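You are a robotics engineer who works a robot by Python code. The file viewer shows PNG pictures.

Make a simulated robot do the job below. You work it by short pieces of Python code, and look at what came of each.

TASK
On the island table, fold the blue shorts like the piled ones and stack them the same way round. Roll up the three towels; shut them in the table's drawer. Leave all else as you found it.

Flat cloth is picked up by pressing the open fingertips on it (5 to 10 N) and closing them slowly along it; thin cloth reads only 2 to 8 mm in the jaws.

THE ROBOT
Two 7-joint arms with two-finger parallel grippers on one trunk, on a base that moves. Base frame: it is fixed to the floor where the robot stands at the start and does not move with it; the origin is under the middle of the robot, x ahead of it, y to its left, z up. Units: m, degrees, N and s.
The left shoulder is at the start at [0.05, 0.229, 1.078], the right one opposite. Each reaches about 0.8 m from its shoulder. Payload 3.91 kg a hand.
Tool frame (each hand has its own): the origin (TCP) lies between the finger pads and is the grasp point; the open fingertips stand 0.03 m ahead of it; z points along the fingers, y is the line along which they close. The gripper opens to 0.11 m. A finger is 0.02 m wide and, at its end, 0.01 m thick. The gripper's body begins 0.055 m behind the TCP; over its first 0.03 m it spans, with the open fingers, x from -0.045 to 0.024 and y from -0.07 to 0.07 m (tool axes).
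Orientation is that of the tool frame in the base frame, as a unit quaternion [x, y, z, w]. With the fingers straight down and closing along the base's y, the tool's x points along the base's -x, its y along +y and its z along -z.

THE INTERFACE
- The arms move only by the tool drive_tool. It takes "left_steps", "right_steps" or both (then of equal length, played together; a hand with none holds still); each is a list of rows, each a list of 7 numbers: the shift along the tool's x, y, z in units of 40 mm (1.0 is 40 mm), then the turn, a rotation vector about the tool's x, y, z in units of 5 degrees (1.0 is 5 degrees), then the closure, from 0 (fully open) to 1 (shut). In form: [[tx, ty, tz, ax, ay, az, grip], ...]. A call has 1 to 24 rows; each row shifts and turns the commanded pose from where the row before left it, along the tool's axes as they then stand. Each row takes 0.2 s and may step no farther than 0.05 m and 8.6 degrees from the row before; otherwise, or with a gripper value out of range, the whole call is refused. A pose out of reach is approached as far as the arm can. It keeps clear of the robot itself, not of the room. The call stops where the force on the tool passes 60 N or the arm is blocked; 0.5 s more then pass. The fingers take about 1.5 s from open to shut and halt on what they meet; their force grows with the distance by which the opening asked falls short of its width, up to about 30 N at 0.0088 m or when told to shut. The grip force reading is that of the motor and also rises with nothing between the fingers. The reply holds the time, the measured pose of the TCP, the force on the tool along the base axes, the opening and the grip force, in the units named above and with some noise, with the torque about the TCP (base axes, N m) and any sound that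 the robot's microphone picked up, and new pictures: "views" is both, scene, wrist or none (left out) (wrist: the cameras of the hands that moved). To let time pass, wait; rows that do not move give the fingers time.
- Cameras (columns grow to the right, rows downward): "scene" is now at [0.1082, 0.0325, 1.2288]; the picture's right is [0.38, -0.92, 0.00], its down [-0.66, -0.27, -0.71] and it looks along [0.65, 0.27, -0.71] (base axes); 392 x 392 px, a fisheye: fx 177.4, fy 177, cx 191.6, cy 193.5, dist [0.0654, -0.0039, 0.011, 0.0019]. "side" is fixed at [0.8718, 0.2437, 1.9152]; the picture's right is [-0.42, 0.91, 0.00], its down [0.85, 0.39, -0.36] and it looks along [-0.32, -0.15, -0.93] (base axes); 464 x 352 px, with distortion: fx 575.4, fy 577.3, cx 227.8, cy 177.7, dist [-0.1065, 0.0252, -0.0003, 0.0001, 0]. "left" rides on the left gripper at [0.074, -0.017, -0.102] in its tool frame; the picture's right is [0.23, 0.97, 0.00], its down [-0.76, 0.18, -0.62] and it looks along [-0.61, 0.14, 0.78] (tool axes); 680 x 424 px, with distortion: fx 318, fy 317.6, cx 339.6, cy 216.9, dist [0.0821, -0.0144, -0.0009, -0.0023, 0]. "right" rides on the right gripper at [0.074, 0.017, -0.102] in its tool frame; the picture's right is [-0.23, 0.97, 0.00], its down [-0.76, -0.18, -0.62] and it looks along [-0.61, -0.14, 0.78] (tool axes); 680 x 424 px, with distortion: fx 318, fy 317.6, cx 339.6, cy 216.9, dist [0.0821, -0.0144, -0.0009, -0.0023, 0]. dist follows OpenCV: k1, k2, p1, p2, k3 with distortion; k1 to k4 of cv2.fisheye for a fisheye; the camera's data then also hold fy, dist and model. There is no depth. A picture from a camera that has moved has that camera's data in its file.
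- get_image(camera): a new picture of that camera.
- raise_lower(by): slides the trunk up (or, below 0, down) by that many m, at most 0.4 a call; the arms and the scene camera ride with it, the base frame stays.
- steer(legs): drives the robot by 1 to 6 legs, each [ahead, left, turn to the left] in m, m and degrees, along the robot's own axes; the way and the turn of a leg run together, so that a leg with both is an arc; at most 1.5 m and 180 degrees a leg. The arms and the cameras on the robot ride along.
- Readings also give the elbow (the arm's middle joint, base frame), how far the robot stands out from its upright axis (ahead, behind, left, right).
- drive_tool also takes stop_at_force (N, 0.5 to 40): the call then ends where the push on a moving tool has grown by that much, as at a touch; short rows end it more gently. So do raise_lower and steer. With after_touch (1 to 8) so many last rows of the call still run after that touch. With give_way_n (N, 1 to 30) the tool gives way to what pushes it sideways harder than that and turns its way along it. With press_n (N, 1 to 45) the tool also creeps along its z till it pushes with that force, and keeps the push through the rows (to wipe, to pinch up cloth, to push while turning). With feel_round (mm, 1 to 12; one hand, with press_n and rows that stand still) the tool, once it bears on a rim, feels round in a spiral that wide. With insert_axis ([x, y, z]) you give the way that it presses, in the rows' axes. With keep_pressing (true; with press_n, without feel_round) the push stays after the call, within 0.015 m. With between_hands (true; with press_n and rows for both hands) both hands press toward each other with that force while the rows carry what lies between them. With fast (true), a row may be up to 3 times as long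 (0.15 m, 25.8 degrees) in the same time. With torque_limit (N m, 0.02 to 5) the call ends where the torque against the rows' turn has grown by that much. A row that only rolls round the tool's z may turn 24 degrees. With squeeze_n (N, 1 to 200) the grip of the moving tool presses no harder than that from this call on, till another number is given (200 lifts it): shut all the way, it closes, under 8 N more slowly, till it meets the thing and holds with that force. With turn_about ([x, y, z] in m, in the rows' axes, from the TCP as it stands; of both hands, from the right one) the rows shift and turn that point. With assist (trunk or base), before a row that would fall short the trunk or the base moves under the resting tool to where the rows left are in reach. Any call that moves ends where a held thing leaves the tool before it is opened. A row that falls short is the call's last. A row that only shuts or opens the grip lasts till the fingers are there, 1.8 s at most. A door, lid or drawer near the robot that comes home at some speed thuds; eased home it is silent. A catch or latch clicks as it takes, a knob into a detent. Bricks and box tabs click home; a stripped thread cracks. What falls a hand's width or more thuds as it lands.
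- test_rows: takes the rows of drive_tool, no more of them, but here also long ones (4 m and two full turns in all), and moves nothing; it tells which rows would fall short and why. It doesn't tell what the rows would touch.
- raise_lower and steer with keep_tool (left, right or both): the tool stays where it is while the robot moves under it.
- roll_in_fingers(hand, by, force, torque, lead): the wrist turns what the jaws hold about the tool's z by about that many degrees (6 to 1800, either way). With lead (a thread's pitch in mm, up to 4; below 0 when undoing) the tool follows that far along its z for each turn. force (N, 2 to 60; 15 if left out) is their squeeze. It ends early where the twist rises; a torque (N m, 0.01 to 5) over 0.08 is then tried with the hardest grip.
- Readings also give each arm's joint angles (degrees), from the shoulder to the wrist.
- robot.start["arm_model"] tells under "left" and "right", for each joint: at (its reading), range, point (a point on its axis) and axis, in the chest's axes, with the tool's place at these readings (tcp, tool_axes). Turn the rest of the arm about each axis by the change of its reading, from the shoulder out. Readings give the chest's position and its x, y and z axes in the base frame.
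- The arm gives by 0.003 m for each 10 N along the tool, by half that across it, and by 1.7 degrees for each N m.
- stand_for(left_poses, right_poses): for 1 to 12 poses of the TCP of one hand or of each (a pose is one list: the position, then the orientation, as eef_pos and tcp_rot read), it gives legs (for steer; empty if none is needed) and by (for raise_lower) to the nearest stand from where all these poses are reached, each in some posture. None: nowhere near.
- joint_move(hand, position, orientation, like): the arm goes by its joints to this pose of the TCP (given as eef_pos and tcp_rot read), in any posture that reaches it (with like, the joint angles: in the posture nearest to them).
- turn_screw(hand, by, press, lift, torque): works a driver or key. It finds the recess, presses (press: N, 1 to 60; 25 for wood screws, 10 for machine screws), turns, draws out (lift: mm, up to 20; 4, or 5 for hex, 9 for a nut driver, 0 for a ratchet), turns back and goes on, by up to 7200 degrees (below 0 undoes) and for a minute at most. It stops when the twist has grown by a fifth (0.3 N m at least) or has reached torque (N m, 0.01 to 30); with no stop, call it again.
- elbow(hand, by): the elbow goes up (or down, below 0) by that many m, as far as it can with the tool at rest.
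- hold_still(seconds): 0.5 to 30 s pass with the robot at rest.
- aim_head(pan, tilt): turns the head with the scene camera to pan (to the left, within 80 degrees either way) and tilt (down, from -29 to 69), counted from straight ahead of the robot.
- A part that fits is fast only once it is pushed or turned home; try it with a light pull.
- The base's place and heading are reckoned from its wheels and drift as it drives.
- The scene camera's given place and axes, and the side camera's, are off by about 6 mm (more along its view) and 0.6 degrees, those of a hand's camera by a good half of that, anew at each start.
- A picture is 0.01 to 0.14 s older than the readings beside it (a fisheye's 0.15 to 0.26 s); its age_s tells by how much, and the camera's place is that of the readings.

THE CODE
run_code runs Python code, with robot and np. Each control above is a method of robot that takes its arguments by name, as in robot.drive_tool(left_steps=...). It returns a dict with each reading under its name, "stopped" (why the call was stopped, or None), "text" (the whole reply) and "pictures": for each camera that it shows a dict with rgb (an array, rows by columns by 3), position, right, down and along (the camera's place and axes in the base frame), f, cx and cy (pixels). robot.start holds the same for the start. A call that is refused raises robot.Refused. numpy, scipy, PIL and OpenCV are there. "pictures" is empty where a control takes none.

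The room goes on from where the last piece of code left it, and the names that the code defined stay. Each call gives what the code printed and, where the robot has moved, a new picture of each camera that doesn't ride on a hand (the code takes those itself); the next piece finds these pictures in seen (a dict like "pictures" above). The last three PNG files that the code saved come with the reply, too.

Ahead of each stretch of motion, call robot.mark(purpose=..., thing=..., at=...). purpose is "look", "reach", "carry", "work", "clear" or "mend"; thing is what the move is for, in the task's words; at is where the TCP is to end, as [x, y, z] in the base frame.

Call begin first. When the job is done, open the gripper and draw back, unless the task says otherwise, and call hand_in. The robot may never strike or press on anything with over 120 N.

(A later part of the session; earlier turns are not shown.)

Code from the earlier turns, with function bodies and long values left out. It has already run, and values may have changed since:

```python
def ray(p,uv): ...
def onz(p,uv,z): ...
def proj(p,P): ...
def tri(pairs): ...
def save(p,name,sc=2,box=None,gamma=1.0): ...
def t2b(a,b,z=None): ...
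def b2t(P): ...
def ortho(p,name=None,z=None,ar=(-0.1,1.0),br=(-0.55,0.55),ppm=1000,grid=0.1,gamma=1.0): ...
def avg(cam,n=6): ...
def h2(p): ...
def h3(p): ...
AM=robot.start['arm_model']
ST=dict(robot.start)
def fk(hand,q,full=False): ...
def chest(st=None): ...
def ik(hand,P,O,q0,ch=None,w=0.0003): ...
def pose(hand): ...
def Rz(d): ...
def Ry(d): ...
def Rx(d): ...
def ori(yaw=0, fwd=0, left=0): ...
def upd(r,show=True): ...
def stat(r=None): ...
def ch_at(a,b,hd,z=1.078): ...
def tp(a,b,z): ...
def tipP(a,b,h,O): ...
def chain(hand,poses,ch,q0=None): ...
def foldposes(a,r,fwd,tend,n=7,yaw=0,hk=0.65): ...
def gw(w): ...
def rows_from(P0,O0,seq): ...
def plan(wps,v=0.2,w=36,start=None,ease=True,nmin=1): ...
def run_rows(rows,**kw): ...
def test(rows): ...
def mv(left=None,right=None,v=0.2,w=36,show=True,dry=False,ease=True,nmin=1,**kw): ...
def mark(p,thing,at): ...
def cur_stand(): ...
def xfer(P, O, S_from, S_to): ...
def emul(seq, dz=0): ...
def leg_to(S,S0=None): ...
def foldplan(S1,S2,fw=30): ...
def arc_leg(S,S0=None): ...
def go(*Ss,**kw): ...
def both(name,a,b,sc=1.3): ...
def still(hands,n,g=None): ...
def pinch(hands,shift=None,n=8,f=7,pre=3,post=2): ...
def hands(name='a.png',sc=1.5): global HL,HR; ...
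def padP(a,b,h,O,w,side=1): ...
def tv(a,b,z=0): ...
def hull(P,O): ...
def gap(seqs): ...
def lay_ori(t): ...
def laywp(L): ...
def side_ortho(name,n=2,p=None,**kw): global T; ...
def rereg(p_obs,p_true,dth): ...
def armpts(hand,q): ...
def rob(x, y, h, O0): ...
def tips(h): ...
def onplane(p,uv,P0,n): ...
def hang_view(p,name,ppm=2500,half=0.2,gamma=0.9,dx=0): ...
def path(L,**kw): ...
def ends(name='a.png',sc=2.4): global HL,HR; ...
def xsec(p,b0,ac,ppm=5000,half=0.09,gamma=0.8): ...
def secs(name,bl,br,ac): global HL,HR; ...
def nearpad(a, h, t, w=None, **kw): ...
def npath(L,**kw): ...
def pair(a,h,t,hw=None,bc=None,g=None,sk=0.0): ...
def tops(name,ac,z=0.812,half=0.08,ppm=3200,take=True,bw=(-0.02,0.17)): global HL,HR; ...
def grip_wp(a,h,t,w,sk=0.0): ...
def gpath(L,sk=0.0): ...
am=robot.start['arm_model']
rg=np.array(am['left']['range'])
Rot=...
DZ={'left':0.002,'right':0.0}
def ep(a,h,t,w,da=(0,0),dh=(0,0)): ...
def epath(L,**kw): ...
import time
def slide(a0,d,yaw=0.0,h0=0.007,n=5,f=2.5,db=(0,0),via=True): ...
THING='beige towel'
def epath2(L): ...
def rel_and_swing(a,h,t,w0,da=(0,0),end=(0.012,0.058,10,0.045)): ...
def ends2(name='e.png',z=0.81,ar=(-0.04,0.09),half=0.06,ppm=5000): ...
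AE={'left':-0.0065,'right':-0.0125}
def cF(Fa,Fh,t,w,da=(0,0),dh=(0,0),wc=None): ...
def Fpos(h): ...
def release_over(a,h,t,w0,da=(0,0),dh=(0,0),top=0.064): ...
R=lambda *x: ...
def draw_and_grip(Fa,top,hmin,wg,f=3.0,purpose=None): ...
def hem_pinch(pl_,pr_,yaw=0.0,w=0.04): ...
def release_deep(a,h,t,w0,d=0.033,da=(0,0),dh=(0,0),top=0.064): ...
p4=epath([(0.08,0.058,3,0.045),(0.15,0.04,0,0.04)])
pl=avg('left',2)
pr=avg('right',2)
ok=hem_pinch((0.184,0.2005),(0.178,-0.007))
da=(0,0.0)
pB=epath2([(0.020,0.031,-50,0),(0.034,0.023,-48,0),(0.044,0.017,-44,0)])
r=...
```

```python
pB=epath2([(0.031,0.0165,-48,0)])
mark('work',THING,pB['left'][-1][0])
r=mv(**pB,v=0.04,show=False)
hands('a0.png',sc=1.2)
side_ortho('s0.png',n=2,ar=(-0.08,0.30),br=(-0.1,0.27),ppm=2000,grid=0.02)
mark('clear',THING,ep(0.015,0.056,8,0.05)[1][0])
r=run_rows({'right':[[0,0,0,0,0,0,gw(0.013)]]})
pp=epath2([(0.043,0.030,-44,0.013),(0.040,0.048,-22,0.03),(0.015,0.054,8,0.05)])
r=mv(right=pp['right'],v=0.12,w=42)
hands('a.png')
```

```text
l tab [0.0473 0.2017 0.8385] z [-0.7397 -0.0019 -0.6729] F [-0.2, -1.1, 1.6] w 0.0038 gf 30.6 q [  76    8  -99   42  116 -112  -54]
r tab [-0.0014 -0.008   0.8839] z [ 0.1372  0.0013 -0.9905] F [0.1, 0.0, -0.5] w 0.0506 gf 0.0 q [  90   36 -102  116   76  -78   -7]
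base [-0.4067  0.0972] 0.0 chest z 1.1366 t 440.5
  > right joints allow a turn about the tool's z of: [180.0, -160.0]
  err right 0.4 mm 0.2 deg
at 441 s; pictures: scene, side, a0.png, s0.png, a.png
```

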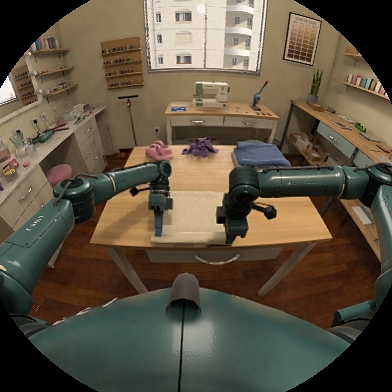

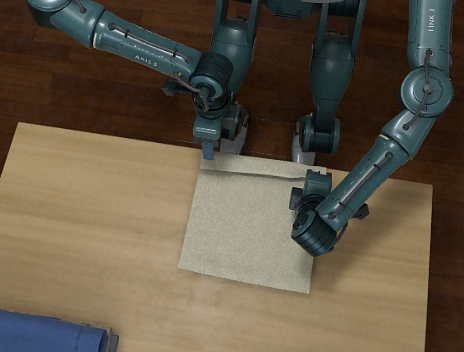

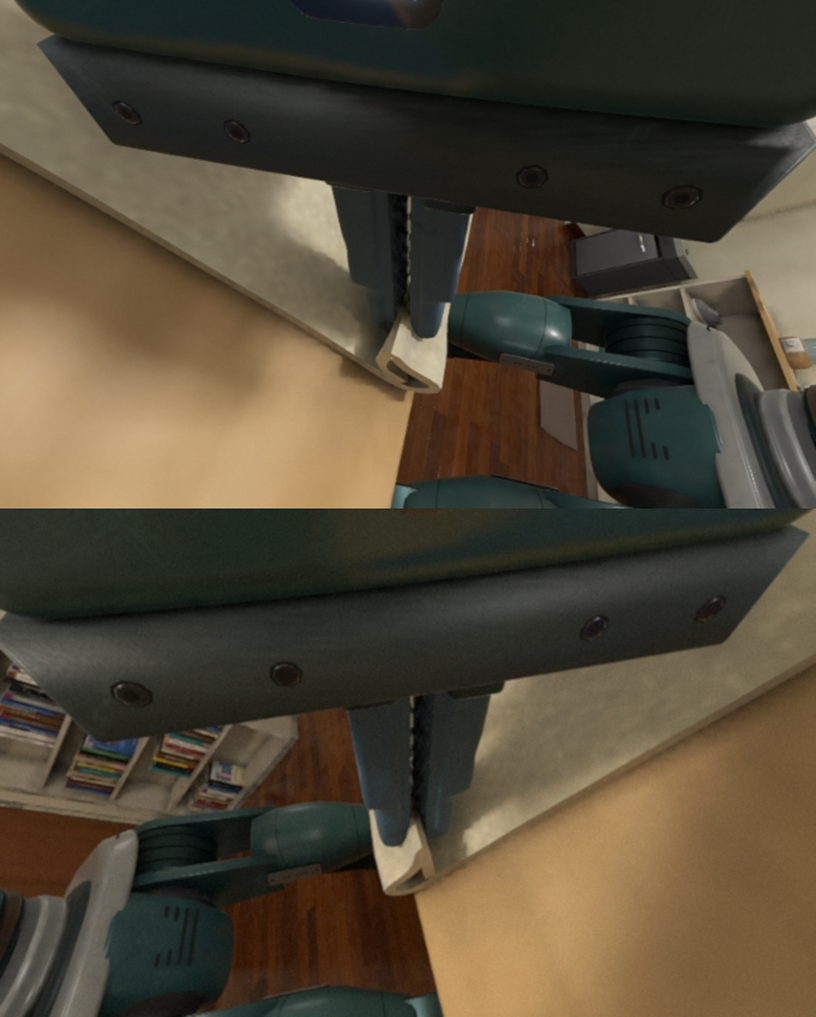

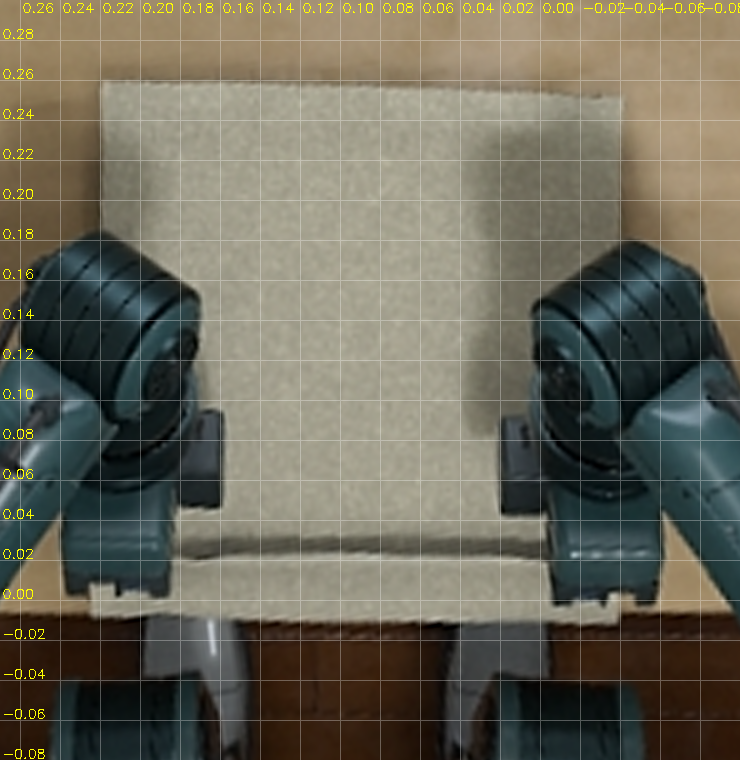

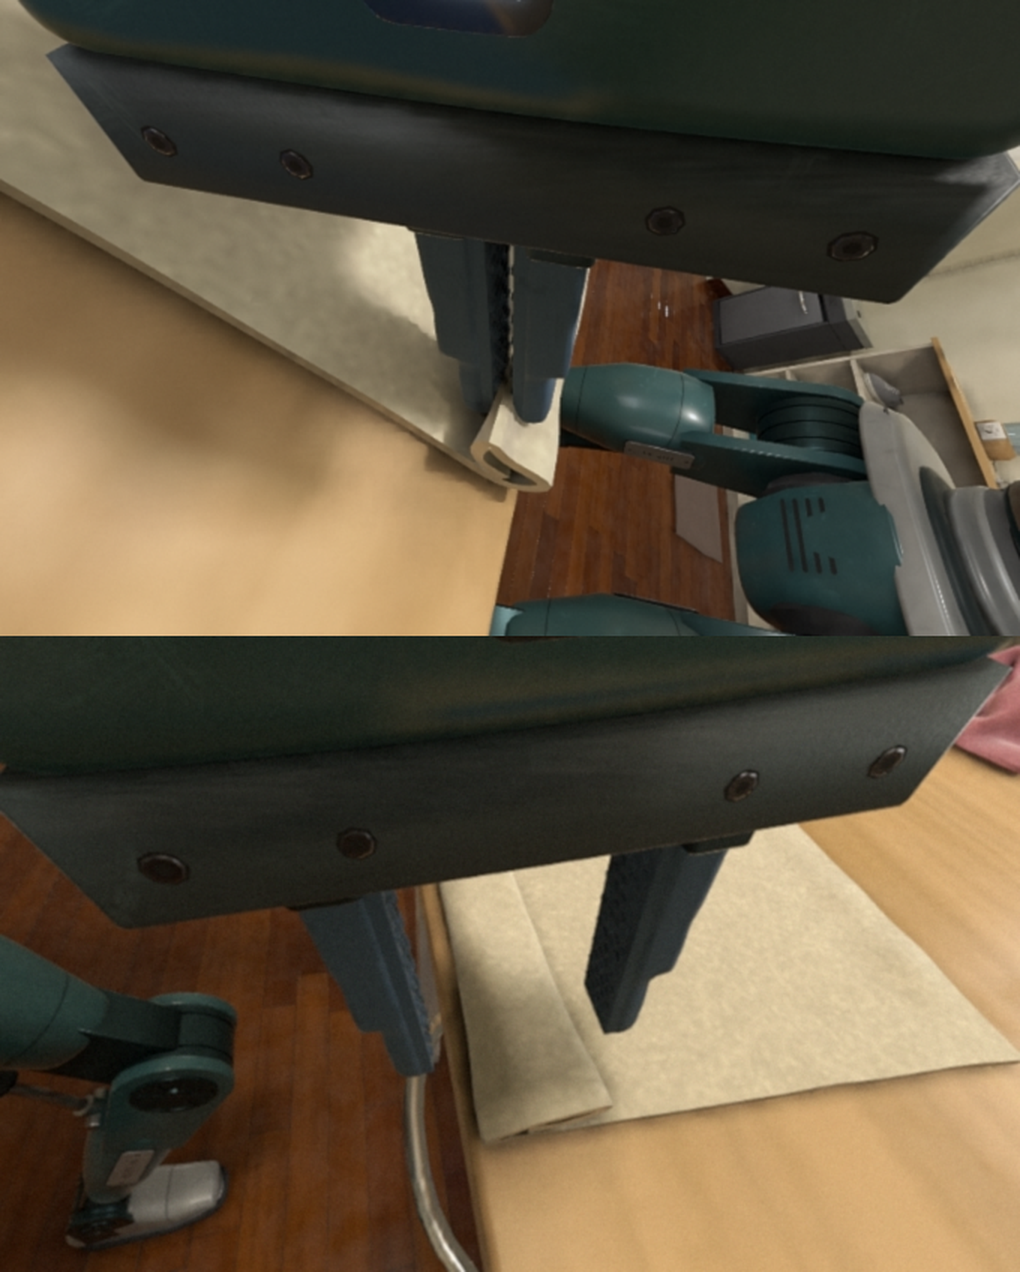

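```python
mark('clear',THING,ep(0.015,0.056,8,0.05)[0][0])
r=run_rows({'left':[[0,0,0,0,0,0,gw(0.013)]]})
r=mv(left=pp['left'],v=0.12,w=42)
side_ortho('s0.png',n=2,ar=(-0.08,0.30),br=(-0.1,0.27),ppm=2000,grid=0.02)
ends2()
```

```text
l tab [0.0045 0.2016 0.8854] z [ 0.1385 -0.0002 -0.9904] F [0.1, -0.7, 0.0] w 0.0506 gf 0.1 q [  90   35 -102  114   77  -78   -8]
r tab [-0.0012 -0.0081  0.8835] z [ 0.1356  0.0001 -0.9908] F [-0.4, 0.0, -0.2] w 0.0506 gf 0.0 q [  90   36 -102  116   76  -78   -7]
base [-0.4067  0.0972] 0.0 chest z 1.1369 t 443.5
  > left joints allow a turn about the tool's z of: [160.0, -180.0]
  err left 0.4 mm 0.1 deg
at 444 s; pictures: scene, side, s0.png, e.png
```

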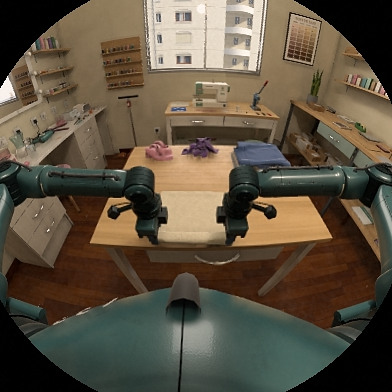

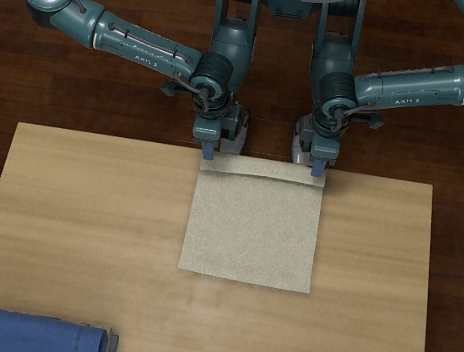

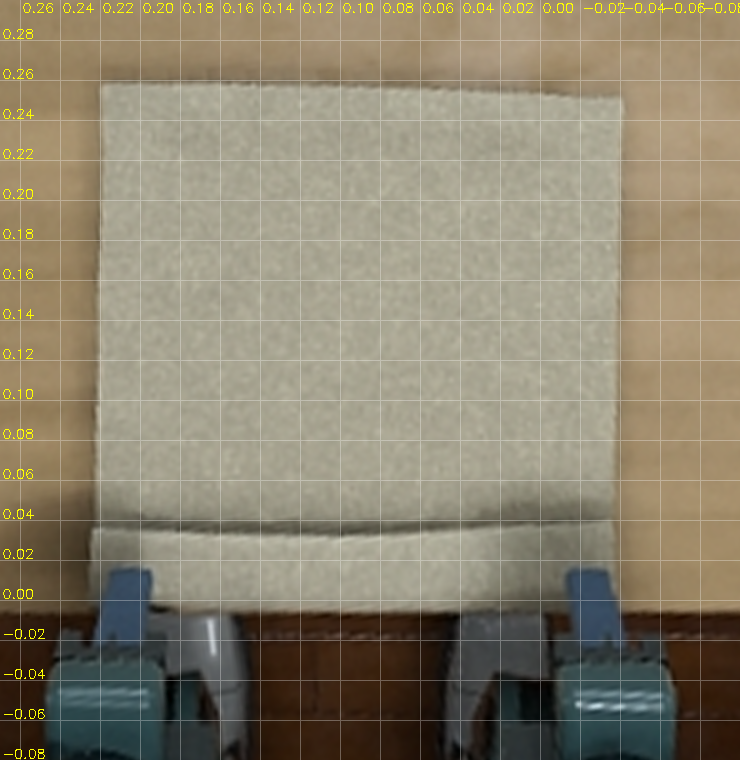

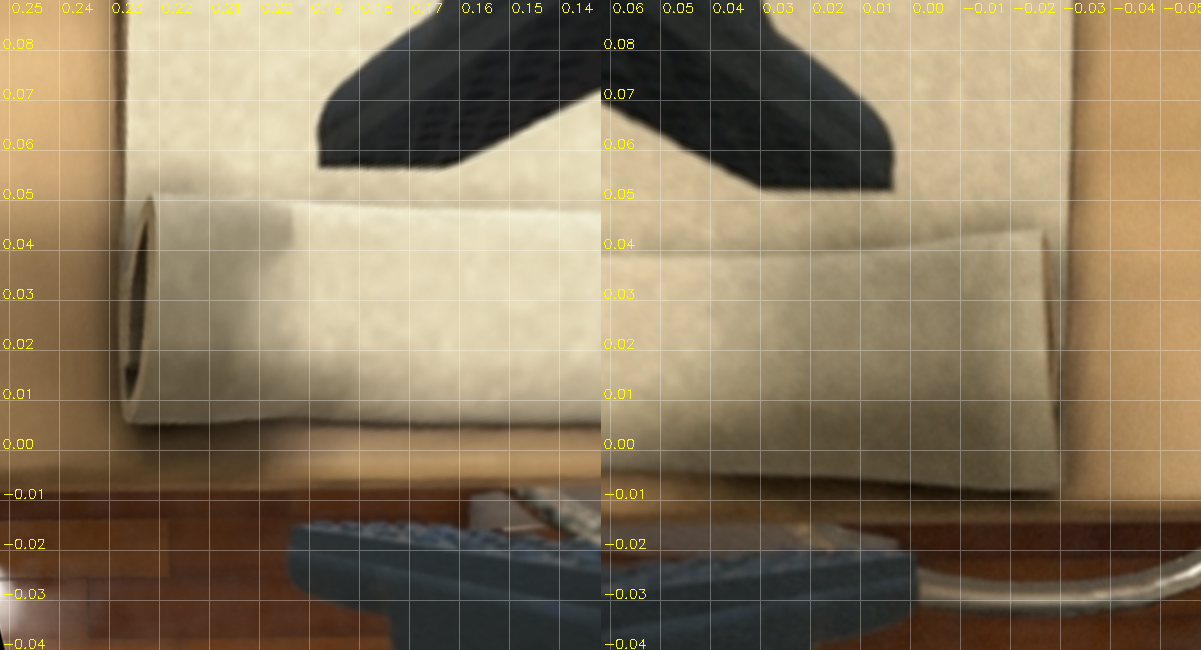

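```python
BC=0.0985; HWt=0.098
ok=draw_and_grip((0.035,0.029),0.022,0.009,0.011)
wl,wr=ST['left_grip_width'],ST['right_grip_width']
side_ortho('s1.png',n=1,ar=(-0.08,0.26),br=(-0.1,0.27),ppm=1800,grid=0.02)
if ok and min(wl,wr)>0.004:
    HWt=0.099
    pf=epath2([(0.003,0.021,40,0),(0.011,0.031,0,0),(0.020,0.030,-35,0),(0.039,0.022,-47,0)])
    r=mv(**pf,dry=True,w=42)
    if 'every row' in r['text']:
        mark('work',THING,pf['left'][-1][0])
        r=mv(**pf,w=42)
hands('a.png')
side_ortho('s0.png',n=2,ar=(-0.08,0.26),br=(-0.1,0.27),ppm=2200,grid=0.02)
```

```text
7 rows: every row is in reach
touch True [0.0094 0.0091] [0.9, -0.5, 2.9] [-2.3, 2.0, 2.3]
drawn [2.1, -0.2, 3.8] [-2.3, 3.0, 3.2]
l tab [-0.0363  0.1962  0.8208] z [ 0.914  -0.0026 -0.4056] F [1.4, -1.0, 1.8] w 0.0077 gf 22.4 q [  66   27 -125  127  -16 -103   28]
r tab [-0.0414  0.0004  0.8198] z [ 0.9118  0.0026 -0.4106] F [-3.8, 3.6, 0.9] w 0.0102 gf 30.2 q [  66   27 -126  127  -16 -104   29]
base [-0.4067  0.0972] 0.0 chest z 1.1371 t 450.2
15 rows: every row is in reach
l tab [0.0545 0.197  0.8449] z [-0.7359 -0.002  -0.677 ] F [-0.8, -2.3, 1.9] w 0.007 gf 20.3 q [  74    6  -92   38  110 -115  -54]
r tab [0.0482 0.     0.842 ] z [-0.7349 -0.0029 -0.6782] F [0.7, -0.7, 1.8] w 0.007 gf 20.4 q [  74    8  -93   42  110 -114  -52]
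base [-0.4067  0.0972] 0.0 chest z 1.1372 t 453.9
  > left joints allow a turn about the tool's z of: [110.0, -230.0]
  > right joints allow a turn about the tool's z of: [230.0, -120.0]
  err left 0.7 mm 0.4 deg
  err right 0.7 mm 0.4 deg
at 454 s; pictures: scene, side, s1.png, a.png, s0.png
```

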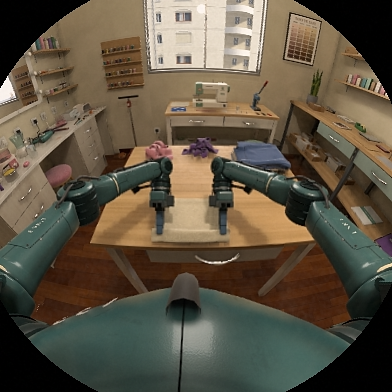

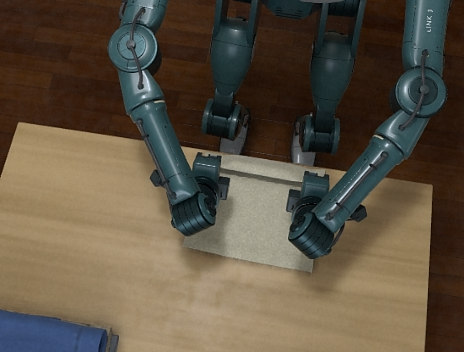

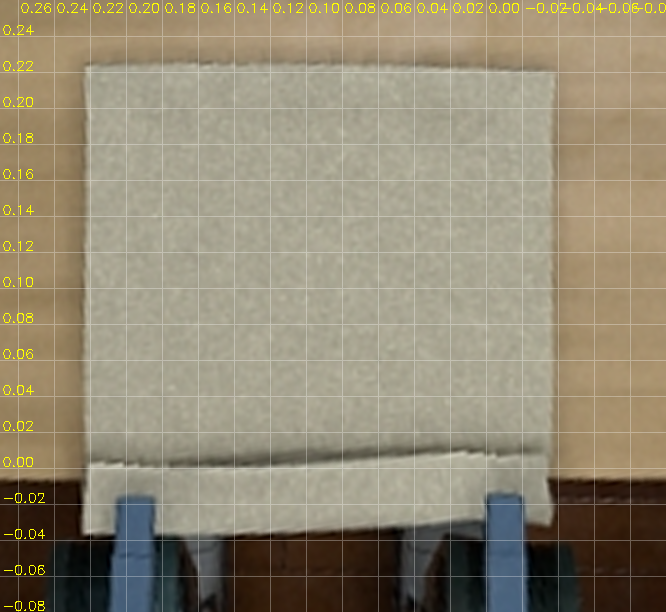

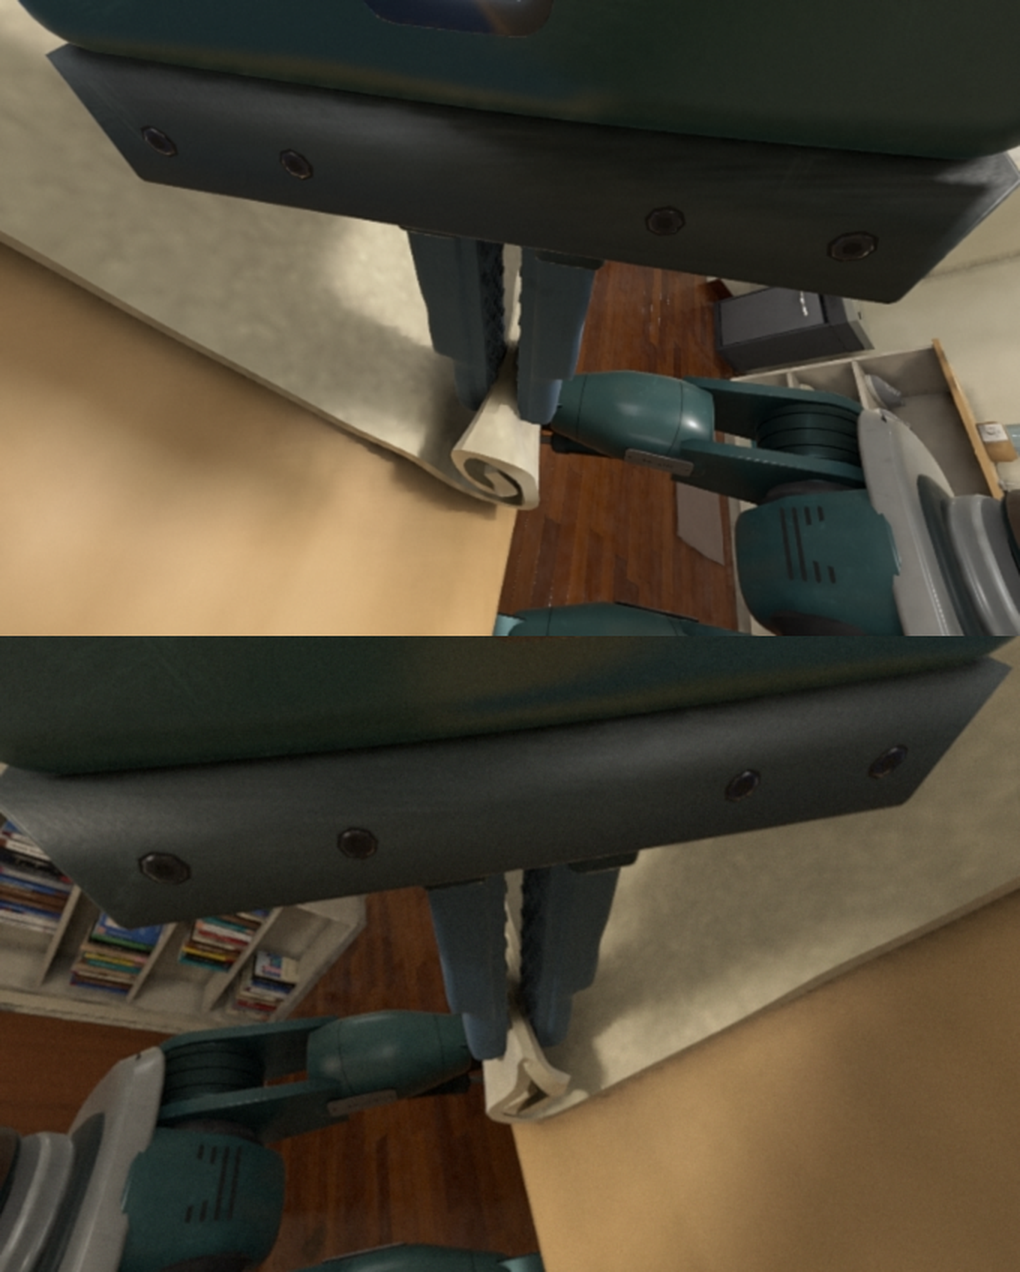

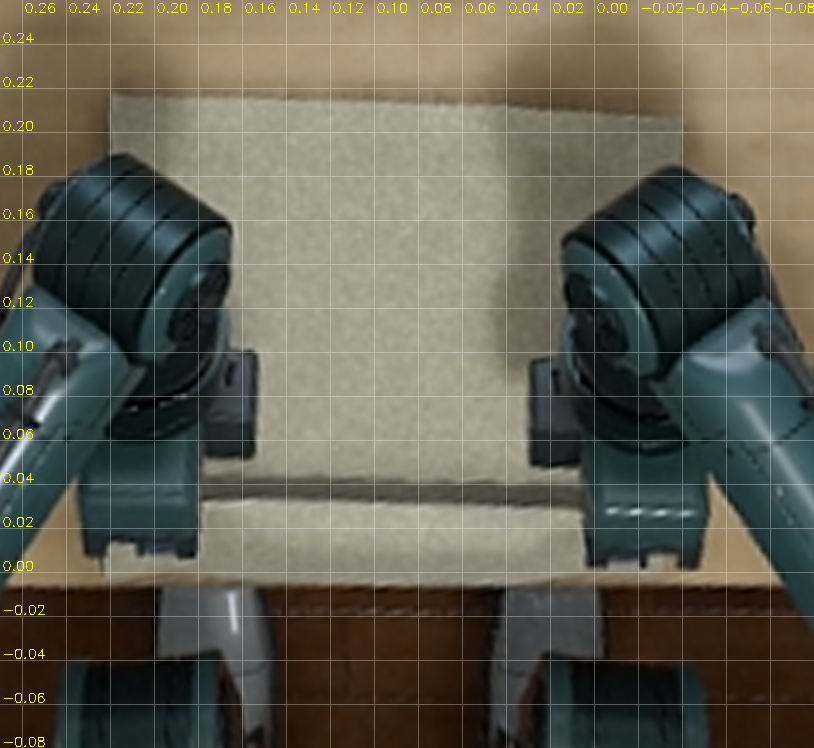

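```python
def release_push(a,h,t,w0,k=1.0,da=(0,0),dh=(0,0),top=0.062):
    mark('clear',THING,ep(0.015,top,8,0.06)[0][0])
    pp=epath2([(a+0.003,h+0.002,t+1,w0,da,dh),(a+0.008*k,h+0.004,t+2,w0,da,dh),(a+0.018*k,h+0.008,t+5,w0,da,dh),(a+0.026*k,h+0.020,t+11,w0,da,dh)])
    rows={q:rows_from(*pose(q),pp[q]) for q in pp}
    r=test(rows)
    if 'every row' not in r['text']: print(r['text']); return False
    run_rows(rows)
    mv(**epath2([(a+0.012,top-0.002,-18,0.04),(0.015,top,8,0.06)]),v=0.12,w=42)
    return True
release_push(0.039,0.022,-47,0.018)
hands('a.png')
side_ortho('s0.png',n=2,ar=(-0.08,0.26),br=(-0.1,0.27),ppm=2200,grid=0.02)
ends2(z=0.812)
```

```text
l tab [0.0045 0.1985 0.8928] z [ 0.1447 -0.0055 -0.9895] F [0.1, -0.9, 0.0] w 0.0602 gf 0.1 q [ 87  35 -97 115  76 -81  -9]
r tab [-0.0009 -0.0005  0.8919] z [ 0.1412 -0.001  -0.99  ] F [-0.5, 0.2, 0.1] w 0.0602 gf 0.1 q [ 87  35 -97 116  75 -82  -7]
base [-0.4067  0.0972] 0.0 chest z 1.1375 t 457.3
  > left joints allow a turn about the tool's z of: [160.0, -190.0]
  > right joints allow a turn about the tool's z of: [190.0, -160.0]
  err left 1.4 mm 0.5 deg
  err right 0.8 mm 0.4 deg
at 457 s; pictures: scene, side, a.png, s0.png, e.png
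```

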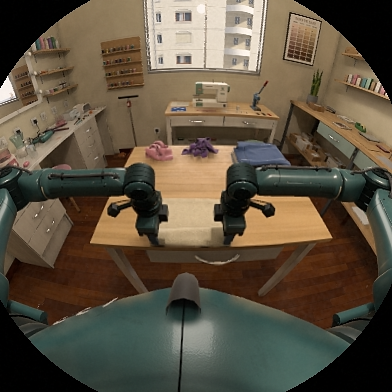

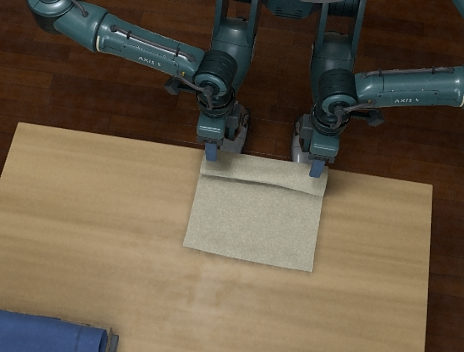

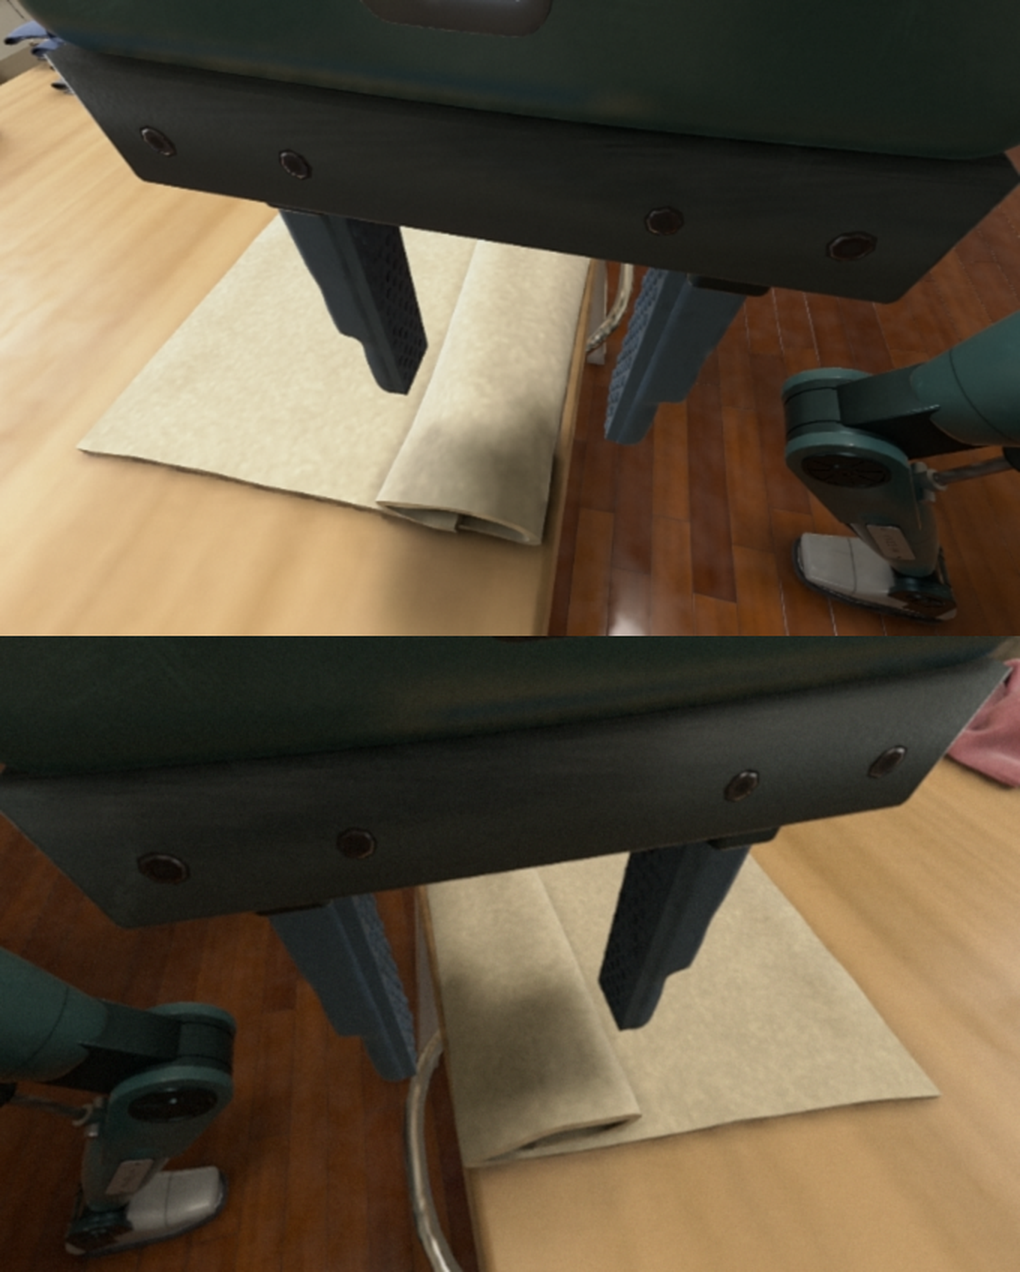

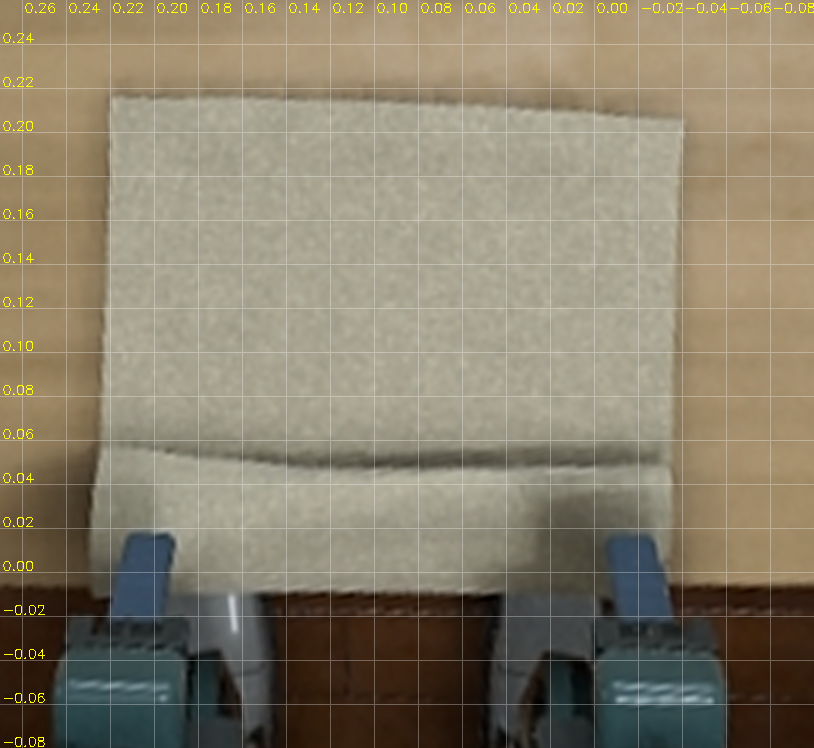

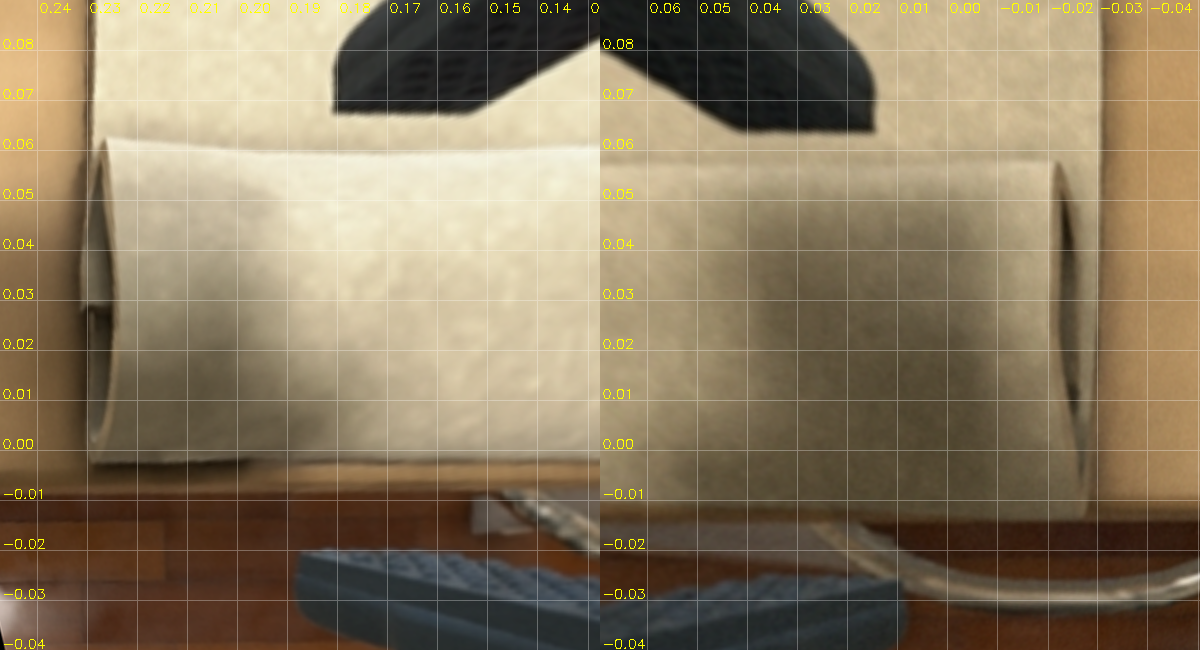

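```python
def tR(M): # table-frame matrix -> base frame
    return np.column_stack([tv(*M[:,i]) for i in range(3)])
def mO(hand,phi,yaw=0.0,pitch=0.0):
    """mandrel orientation: fingers point inward along b; phi = winding angle (0: camera toward the robot);
    yaw: fingers lean toward +a; pitch: fingers lean down"""
    s=1 if hand=='left' else -1
    z=np.array([0,-s,0.]); x=np.array([-1,0,0.]); y=np.cross(z,x)
    M=np.column_stack([x,y,z])
    M=Rot.from_rotvec([0,np.radians(phi),0]).as_matrix()@M
    M=Rot.from_rotvec([np.radians(pitch)*s,0,0]).as_matrix()@M
    M=Rot.from_rotvec([0,0,np.radians(yaw)*s]).as_matrix()@M
    return tR(M)
print(np.round(b2t(tp(0,0,0)+mO('left',0,28,0)[:,2]),3),np.round(b2t(tp(0,0,0)+mO('left',90,0,20)[:,2]),3),np.round(b2t(tp(0,0,0)+mO('left',90,0,0)[:,0]),3))
print(ch_at(-0.407,0.097,0,1.137))
print(np.round(am['left']['point'],3)); print(np.round(am['left']['axis'],2)); print(am['left']['at'],am['left']['tcp'])
rng=np.random.default_rng(0)
for zc in (1.137,0.95,0.80):
    ch=ch_at(-0.407,0.097,0,zc)
    O=mO('left',0,28,0); P=tipP(-0.018,0.098+0.108,0.007,O)
    sols=[]
    for k in range(120):
        q=rg[:,0]+rng.random(7)*(rg[:,1]-rg[:,0])
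        q,e,er=ik('left',P,O,q,ch,w=1e-5)
        if e<0.001 and er<0.3: sols.append(q)
    sols=np.array(sols)
    for sg in (1,-1):
        S=sols[np.sign(sols[:,5])==sg]
        if len(S):
            S=S[np.argsort(S[:,6])]
            print(zc,'j6 sign',sg,len(S)); 
            for q in S[np.linspace(0,len(S)-1,5).astype(int)]: print('   ',np.round(q).astype(int))
```

```text
[ 0.469 -0.883  0.   ] [ 0.    -0.94  -0.342] [-0.  0.  1.]
(array([ 0.0057, -0.011 ,  1.137 ]), array([[ 0.9527, -0.304 ,  0.    ],
       [ 0.304 ,  0.9527,  0.    ],
       [ 0.    ,  0.    ,  1.    ]]))
[[0.05  0.165 0.   ]
 [0.05  0.229 0.   ]
 [0.064 0.32  0.013]
 [0.117 0.528 0.05 ]
 [0.193 0.47  0.069]
 [0.326 0.318 0.098]
 [0.327 0.318 0.043]]
[[ 0.   -1.    0.  ]
 [-0.68  0.    0.74]
 [-0.15 -0.98 -0.14]
 [ 0.31  0.09 -0.95]
 [-0.65  0.74 -0.14]
 [-0.75 -0.66 -0.  ]
 [-0.01  0.    1.  ]]
[132.47, 77.92, -114.91, 127.32, 106.73, -97.94, 49.1] [0.3273, 0.318, -0.0916]
1.137 j6 sign 1 25
    [  72   51 -139  103   70   56   78]
    [ 41  60 -97 103  44  39  93]
    [ 30  60 -82 103  33  36 100]
    [  1  52 -43 103  -8  32 133]
    [-15  27  -9 103 -60  48 170]
1.137 j6 sign -1 55
    [  57   58 -117  103 -124  -46  -95]
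    [  33   61  -87  103 -143  -37  -82]
    [ -3  49 -37 103 162 -32 -39]
    [-16  22  -4 103 113 -53  -7]
    [-13  -3  16 103  91 -79  -1]
0.95 j6 sign 1 54
    [  -3   63  -18  132  -44   18 -170]
    [  -9   26    5  132  -85   53 -142]
    [  82   78 -115  132   58   23   97]
    [ 31  78 -60 132  31  15 121]
    [  3  69 -27 132 -22  14 170]
0.95 j6 sign -1 37
    [ -53  133    6  132  -93  -58 -100]
    [  94   77 -128  132 -117  -26  -87]
    [  22   76  -50  132 -159  -14  -51]
    [ -7  55 -11 132 119 -24  24]
    [ -7  10  12 132  88 -70  39]
0.8 j6 sign 1 40
    [  88   85  -86  140   -9    7 -170]
    [  40   82  -36  140  -46   10 -134]
    [  16   59   -3  140  -82   33 -105]
    [-60  95  61 140  15   8 167]
    [ 117   85 -116  140   12    8  170]
0.8 j6 sign -1 49
    [-14 145  -6 140 -89 -56 -74]
    [ 144   82 -144  140 -141   -9  -36]
    [ 74  85 -72 140 162  -8  19]
    [  31  -14   26  140   71 -110   68]
    [ 17  37   6 140  89 -56  77]
at 457 s; pictures: none, as the robot has not moved
```

```python
import inspect
side_ortho('so.png',4)
p=robot.get_image(camera='side')
print(p.keys())
```

```text
dict_keys(['stopped', 'text', 'taken', 'pictures'])
at 457 s; pictures: so.png
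```

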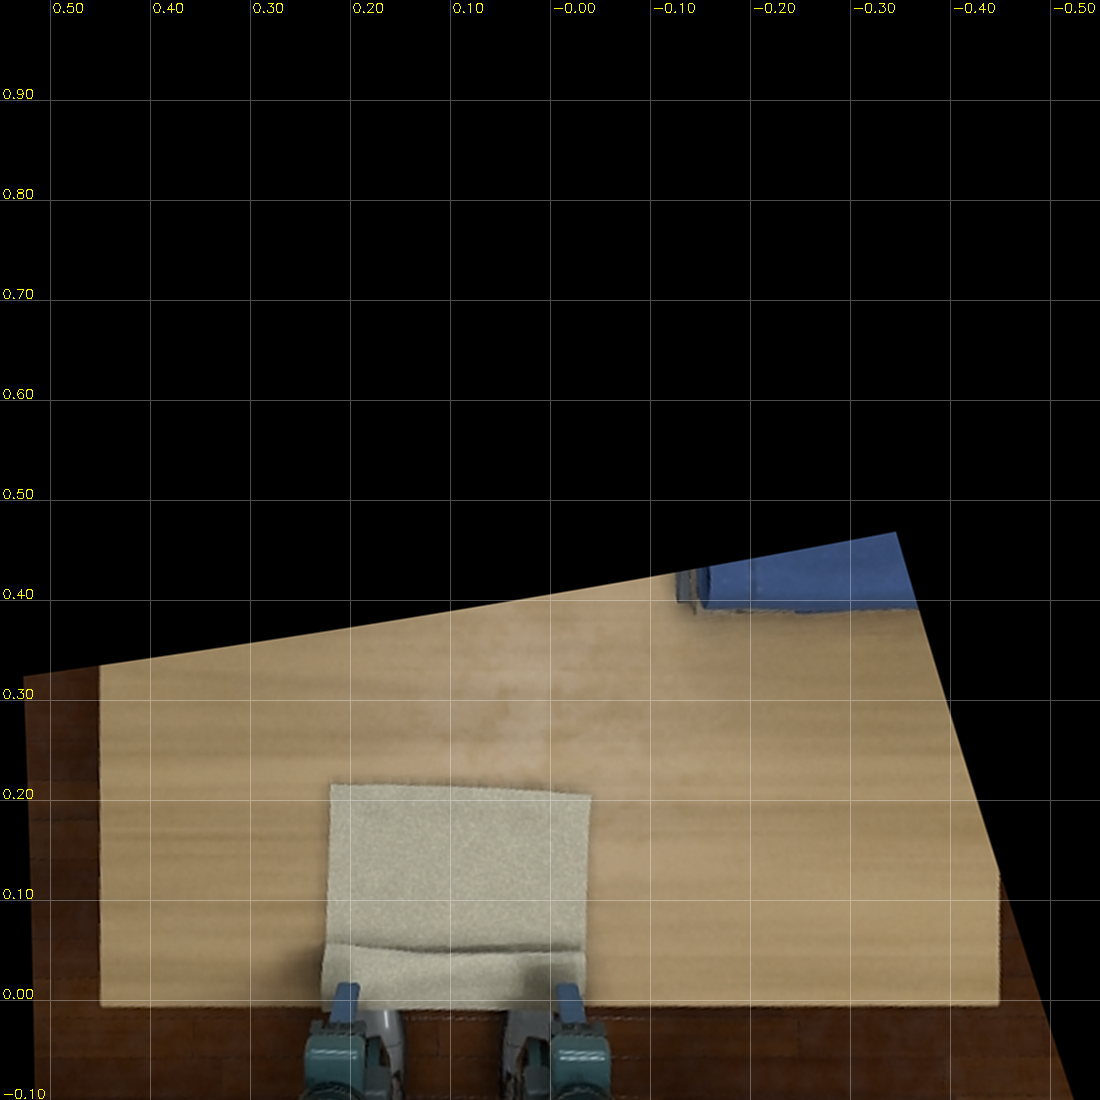

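```python
for hd in ('left',):
    m=AM[hd]
    print(np.round(m['point'],3)); print(np.round(m['axis'],2)); print(m['at'],np.round(m['tcp'],3))
    P,O,pts=fk(hd,np.array(ST[hd+'_joint angles']),True)
    print(np.round(np.linalg.norm(np.diff(np.vstack([pts,P]),axis=0),axis=1),3))
def cO(hand,phi,gam):
    s=1 if hand=='left' else -1
    z=np.array([0,-s,0.]); x=np.array([-1,0,0.]); y=np.cross(z,x)
    M=np.column_stack([x,y,z])
    M=Rot.from_rotvec([0,0,np.radians(gam)*s]).as_matrix()@M
    M=Rot.from_rotvec([0,np.radians(phi),0]).as_matrix()@M
    return tR(M)
HM=0.103
def cp(hand,a,h,phi,gam,hw=None):
    s=1 if hand=='left' else -1
    O=cO(hand,phi,gam)
    return tipP(AE[hand]+a,BC+s*(HM if hw is None else hw),h+DZ[hand],O),O
rng=np.random.default_rng(0)
def allsol(hand,P,O,ch,n=40,br=1):
    rg_=np.array(AM[hand]['range']);S=[]
    for i in range(n):
        q0=rng.uniform(rg_[:,0],rg_[:,1]); q0[5]=br*abs(q0[5])
        q,e,er=ik(hand,P,O,q0,ch)
        if e<0.002 and er<1 and q[5]*br>0: S.append(q)
    return np.array(S)
for ba in (-0.407,-0.33):
  for cz in (0.95,1.05,1.137,1.25):
    ch=ch_at(ba,BC,0,cz)
    for (a,h,phi) in ((-0.012,0.005,20),(0.08,0.03,450)):
        S=allsol('left',*cp('left',a,h,phi,28),ch,30)
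        if len(S)==0: print(ba,cz,phi,'none');continue
        j=(S[:,6]+360)%360
        i0,i1=np.argmin(j),np.argmax(j)
        print(ba,cz,phi,len(S),np.round(S[i0]).astype(int),np.round(S[i1]).astype(int))
```

```text
[[0.05  0.165 0.   ]
 [0.05  0.229 0.   ]
 [0.064 0.32  0.013]
 [0.117 0.528 0.05 ]
 [0.193 0.47  0.069]
 [0.326 0.318 0.098]
 [0.327 0.318 0.043]]
[[ 0.   -1.    0.  ]
 [-0.68  0.    0.74]
 [-0.15 -0.98 -0.14]
 [ 0.31  0.09 -0.95]
 [-0.65  0.74 -0.14]
 [-0.75 -0.66 -0.  ]
 [-0.01  0.    1.  ]]
[132.47, 77.92, -114.91, 127.32, 106.73, -97.94, 49.1] [ 0.327  0.318 -0.092]
[0.064 0.093 0.218 0.098 0.204 0.055 0.135]
-0.407 0.95 20 14 [-64 107  35 134  67  17 114] [  -3   44   -3  134  -88   45 -110]
-0.407 0.95 450 13 [ 125  -21  144   96   92  103 -146] [ 43  31 -18  96 -81  90 -47]
-0.407 1.05 20 14 [ 56  72 -98 123  45  17 119] [ -13   30   -3  123  -86   50 -134]
-0.407 1.05 450 18 [ 111  -20  144   92   98  100 -154] [ 30  24 -12  92 -90  92 -60]
-0.407 1.137 20 16 [  79   53 -142  109   73   44   94] [ -15   14    2  109  -88   62 -153]
-0.407 1.137 450 11 [  98  -17  145   84  102   95 -158] [ 25  22 -14  84 -93  87 -73]
-0.407 1.25 20 13 [  53   45 -125   84   60   48  102] [ -5  34 -30  84 -46  41 170]
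-0.407 1.25 450 9 [  79  -11  145   64  106   89 -157] [ 27  26 -32  64 -81  73 -93]
-0.33 0.95 20 none
-0.33 0.95 450 19 [-47 125  33 115   2  40 -99] [ 33  41 -16 115 -76  83 -40]
-0.33 1.05 20 16 [  80   76 -135  134   68   26   87] [ -30   20    7  134  -89   59 -140]
-0.33 1.05 450 14 [ -56  140   18  111   35   40 -139] [ 21  42 -20 111 -79  75 -55]
-0.33 1.137 20 16 [  68   62 -137  119   70   41   83] [ -29    5   10  119  -91   70 -158]
-0.33 1.137 450 12 [  89   54 -128  103   -5   33 -117] [ 12  34 -18 103 -86  77 -68]
-0.33 1.25 20 13 [  48   49 -127   94   64   50   89] [-22  30 -18  94 -55  45 170]
-0.33 1.25 450 14 [  78  -21  138   84  115   98 -170] [  8  24 -16  85 -93  78 -87]
at 457 s; pictures: none, as the robot has not moved
```

```python
def swivel_family(hand,P,O,ch,q0,steps=40):
    """trace the self-motion from q0 both ways (j7 unlimited)"""
    cp_,cR=ch; Pl=cR.T@(P-cp_);Ol=cR.T@O
    def res(q):
        p,o=fk(hand,q); return np.r_[p-Pl,0.2*Rot.from_matrix(o@Ol.T).as_rotvec()]
    def J(q):
        r0=res(q); return np.column_stack([(res(q+np.eye(7)[i]*0.01)-r0)/0.01 for i in range(7)])
    def solve(q):
        for _ in range(30):
            r=res(q)
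            if np.linalg.norm(r)<2e-4: return q
            dq=-np.linalg.pinv(J(q),1e-3)@r; dq*=min(1,15/np.abs(dq).max()); q=q+dq
        return None
    q=solve(np.array(q0,float))
    if q is None: return np.zeros((0,7))
    out=[q]; rg_=np.array(AM[hand]['range'])
    for sg in (1,-1):
        qq=q.copy(); n0=None; L=[]
        for k in range(steps):
            n=np.linalg.svd(J(qq))[2][-1]
            if n0 is None: n=n*np.sign(n[2])*sg
            elif n@n0<0: n=-n
            n0=n; q2=solve(qq+n*10)
            if q2 is None or (q2[:6]<rg_[:6,0]).any() or (q2[:6]>rg_[:6,1]).any(): break
            qq=q2; L.append(qq)
        out=out+L if sg==1 else L[::-1]+out
    return np.array(out)
for gam in (28,35):
  for ba,cz in ((-0.407,1.137),(-0.407,1.25),(-0.33,1.137),(-0.33,1.2),(-0.33,1.27),(-0.27,1.2),(-0.27,1.27)):
    ch=ch_at(ba,BC,0,cz); s=''
    for phi in (400,420,440):
        F=swivel_family('left',*cp('left',0.05,0.035,phi,gam),ch,[50,50,-100,100,20,40,170],25)
        if len(F)==0: s+=' none';continue
        i=np.argmin(F[:,6]); s+=f' | {phi} {np.round(F[i]).astype(int)}'
    print(gam,ba,cz,s)
p=avg('side',4); save(p,'s.png',3)
p=avg('scene',4); save(p,'sc.png',3)
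```

```text
28 -0.407 1.137  | 400 [  92   50 -142  105   62   31  136] | 420 [  99   46 -147  102   48   30  172] | 440 [ 100   43 -146   96   28   35  212]
28 -0.407 1.25  | 400 [  75   38 -142   85   66   44  131] | 420 [  79   37 -143   84   53   39  163] | 440 [  82   33 -146   78   39   42  197]
28 -0.33 1.137  | 400 [  90   60 -143  119   68   27  119] | 420 [  97   58 -144  118   47   21  162] | 440 [  99   55 -144  113   19   25  211]
28 -0.33 1.2  | 400 [  79   52 -142  108   70   35  115] | 420 [  86   50 -145  108   57   28  149] | 440 [  90   47 -146  104   36   29  191]
28 -0.33 1.27  | 400 [  70   42 -144   94   72   45  115] | 420 [  74   43 -144   95   60   36  145] | 440 [  77   41 -142   91   40   34  185]
28 -0.27 1.2  | 400 [  76   57 -145  116   74   36  102] | 420 [  83   56 -146  117   64   26  134] | 440 [  87   55 -145  114   36   22  183]
28 -0.27 1.27  | 400 [  64   48 -141  102   72   43  105] | 420 [  72   47 -146  103   67   35  131] | 440 [  75   46 -144  101   47   30  171]
35 -0.407 1.137  | 400 [  96   50 -145  111   84   26  116] | 420 [ 102   47 -145  108   52   19  169] | 440 [ 103   44 -144  100   15   27  224]
35 -0.407 1.25  | 400 [  77   39 -144   92   81   38  117] | 420 [  83   38 -144   91   62   29  155] | 440 [  85   35 -144   84   33   31  202]
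35 -0.33 1.137  | 400 [  81   65 -131  124   90   17   93] | 420 [  99   58 -145  123   68   11  142] | 440 [ 104   54 -145  117    8   16  224]
35 -0.33 1.2  | 400 [  83   51 -147  114   90   35   97] | 420 [  89   52 -145  114   75   20  132] | 440 [  93   48 -145  109   32   19  197]
35 -0.33 1.27  | 400 [  70   44 -143  100   86   41  101] | 420 [  78   43 -146  101   76   29  131] | 440 [  81   42 -143   97   41   24  184]
35 -0.27 1.2  | 400 [  73   59 -141  122   91   32   84] | 420 [  85   57 -146  123   89   20  110] | 440 [  91   55 -146  119   40   12  181]
35 -0.27 1.27  | 400 [  66   48 -144  107   88   43   90] | 420 [  72   50 -142  110   82   26  115] | 440 [  79   46 -146  107   56   20  163]
at 457 s; pictures: s.png, sc.png
```

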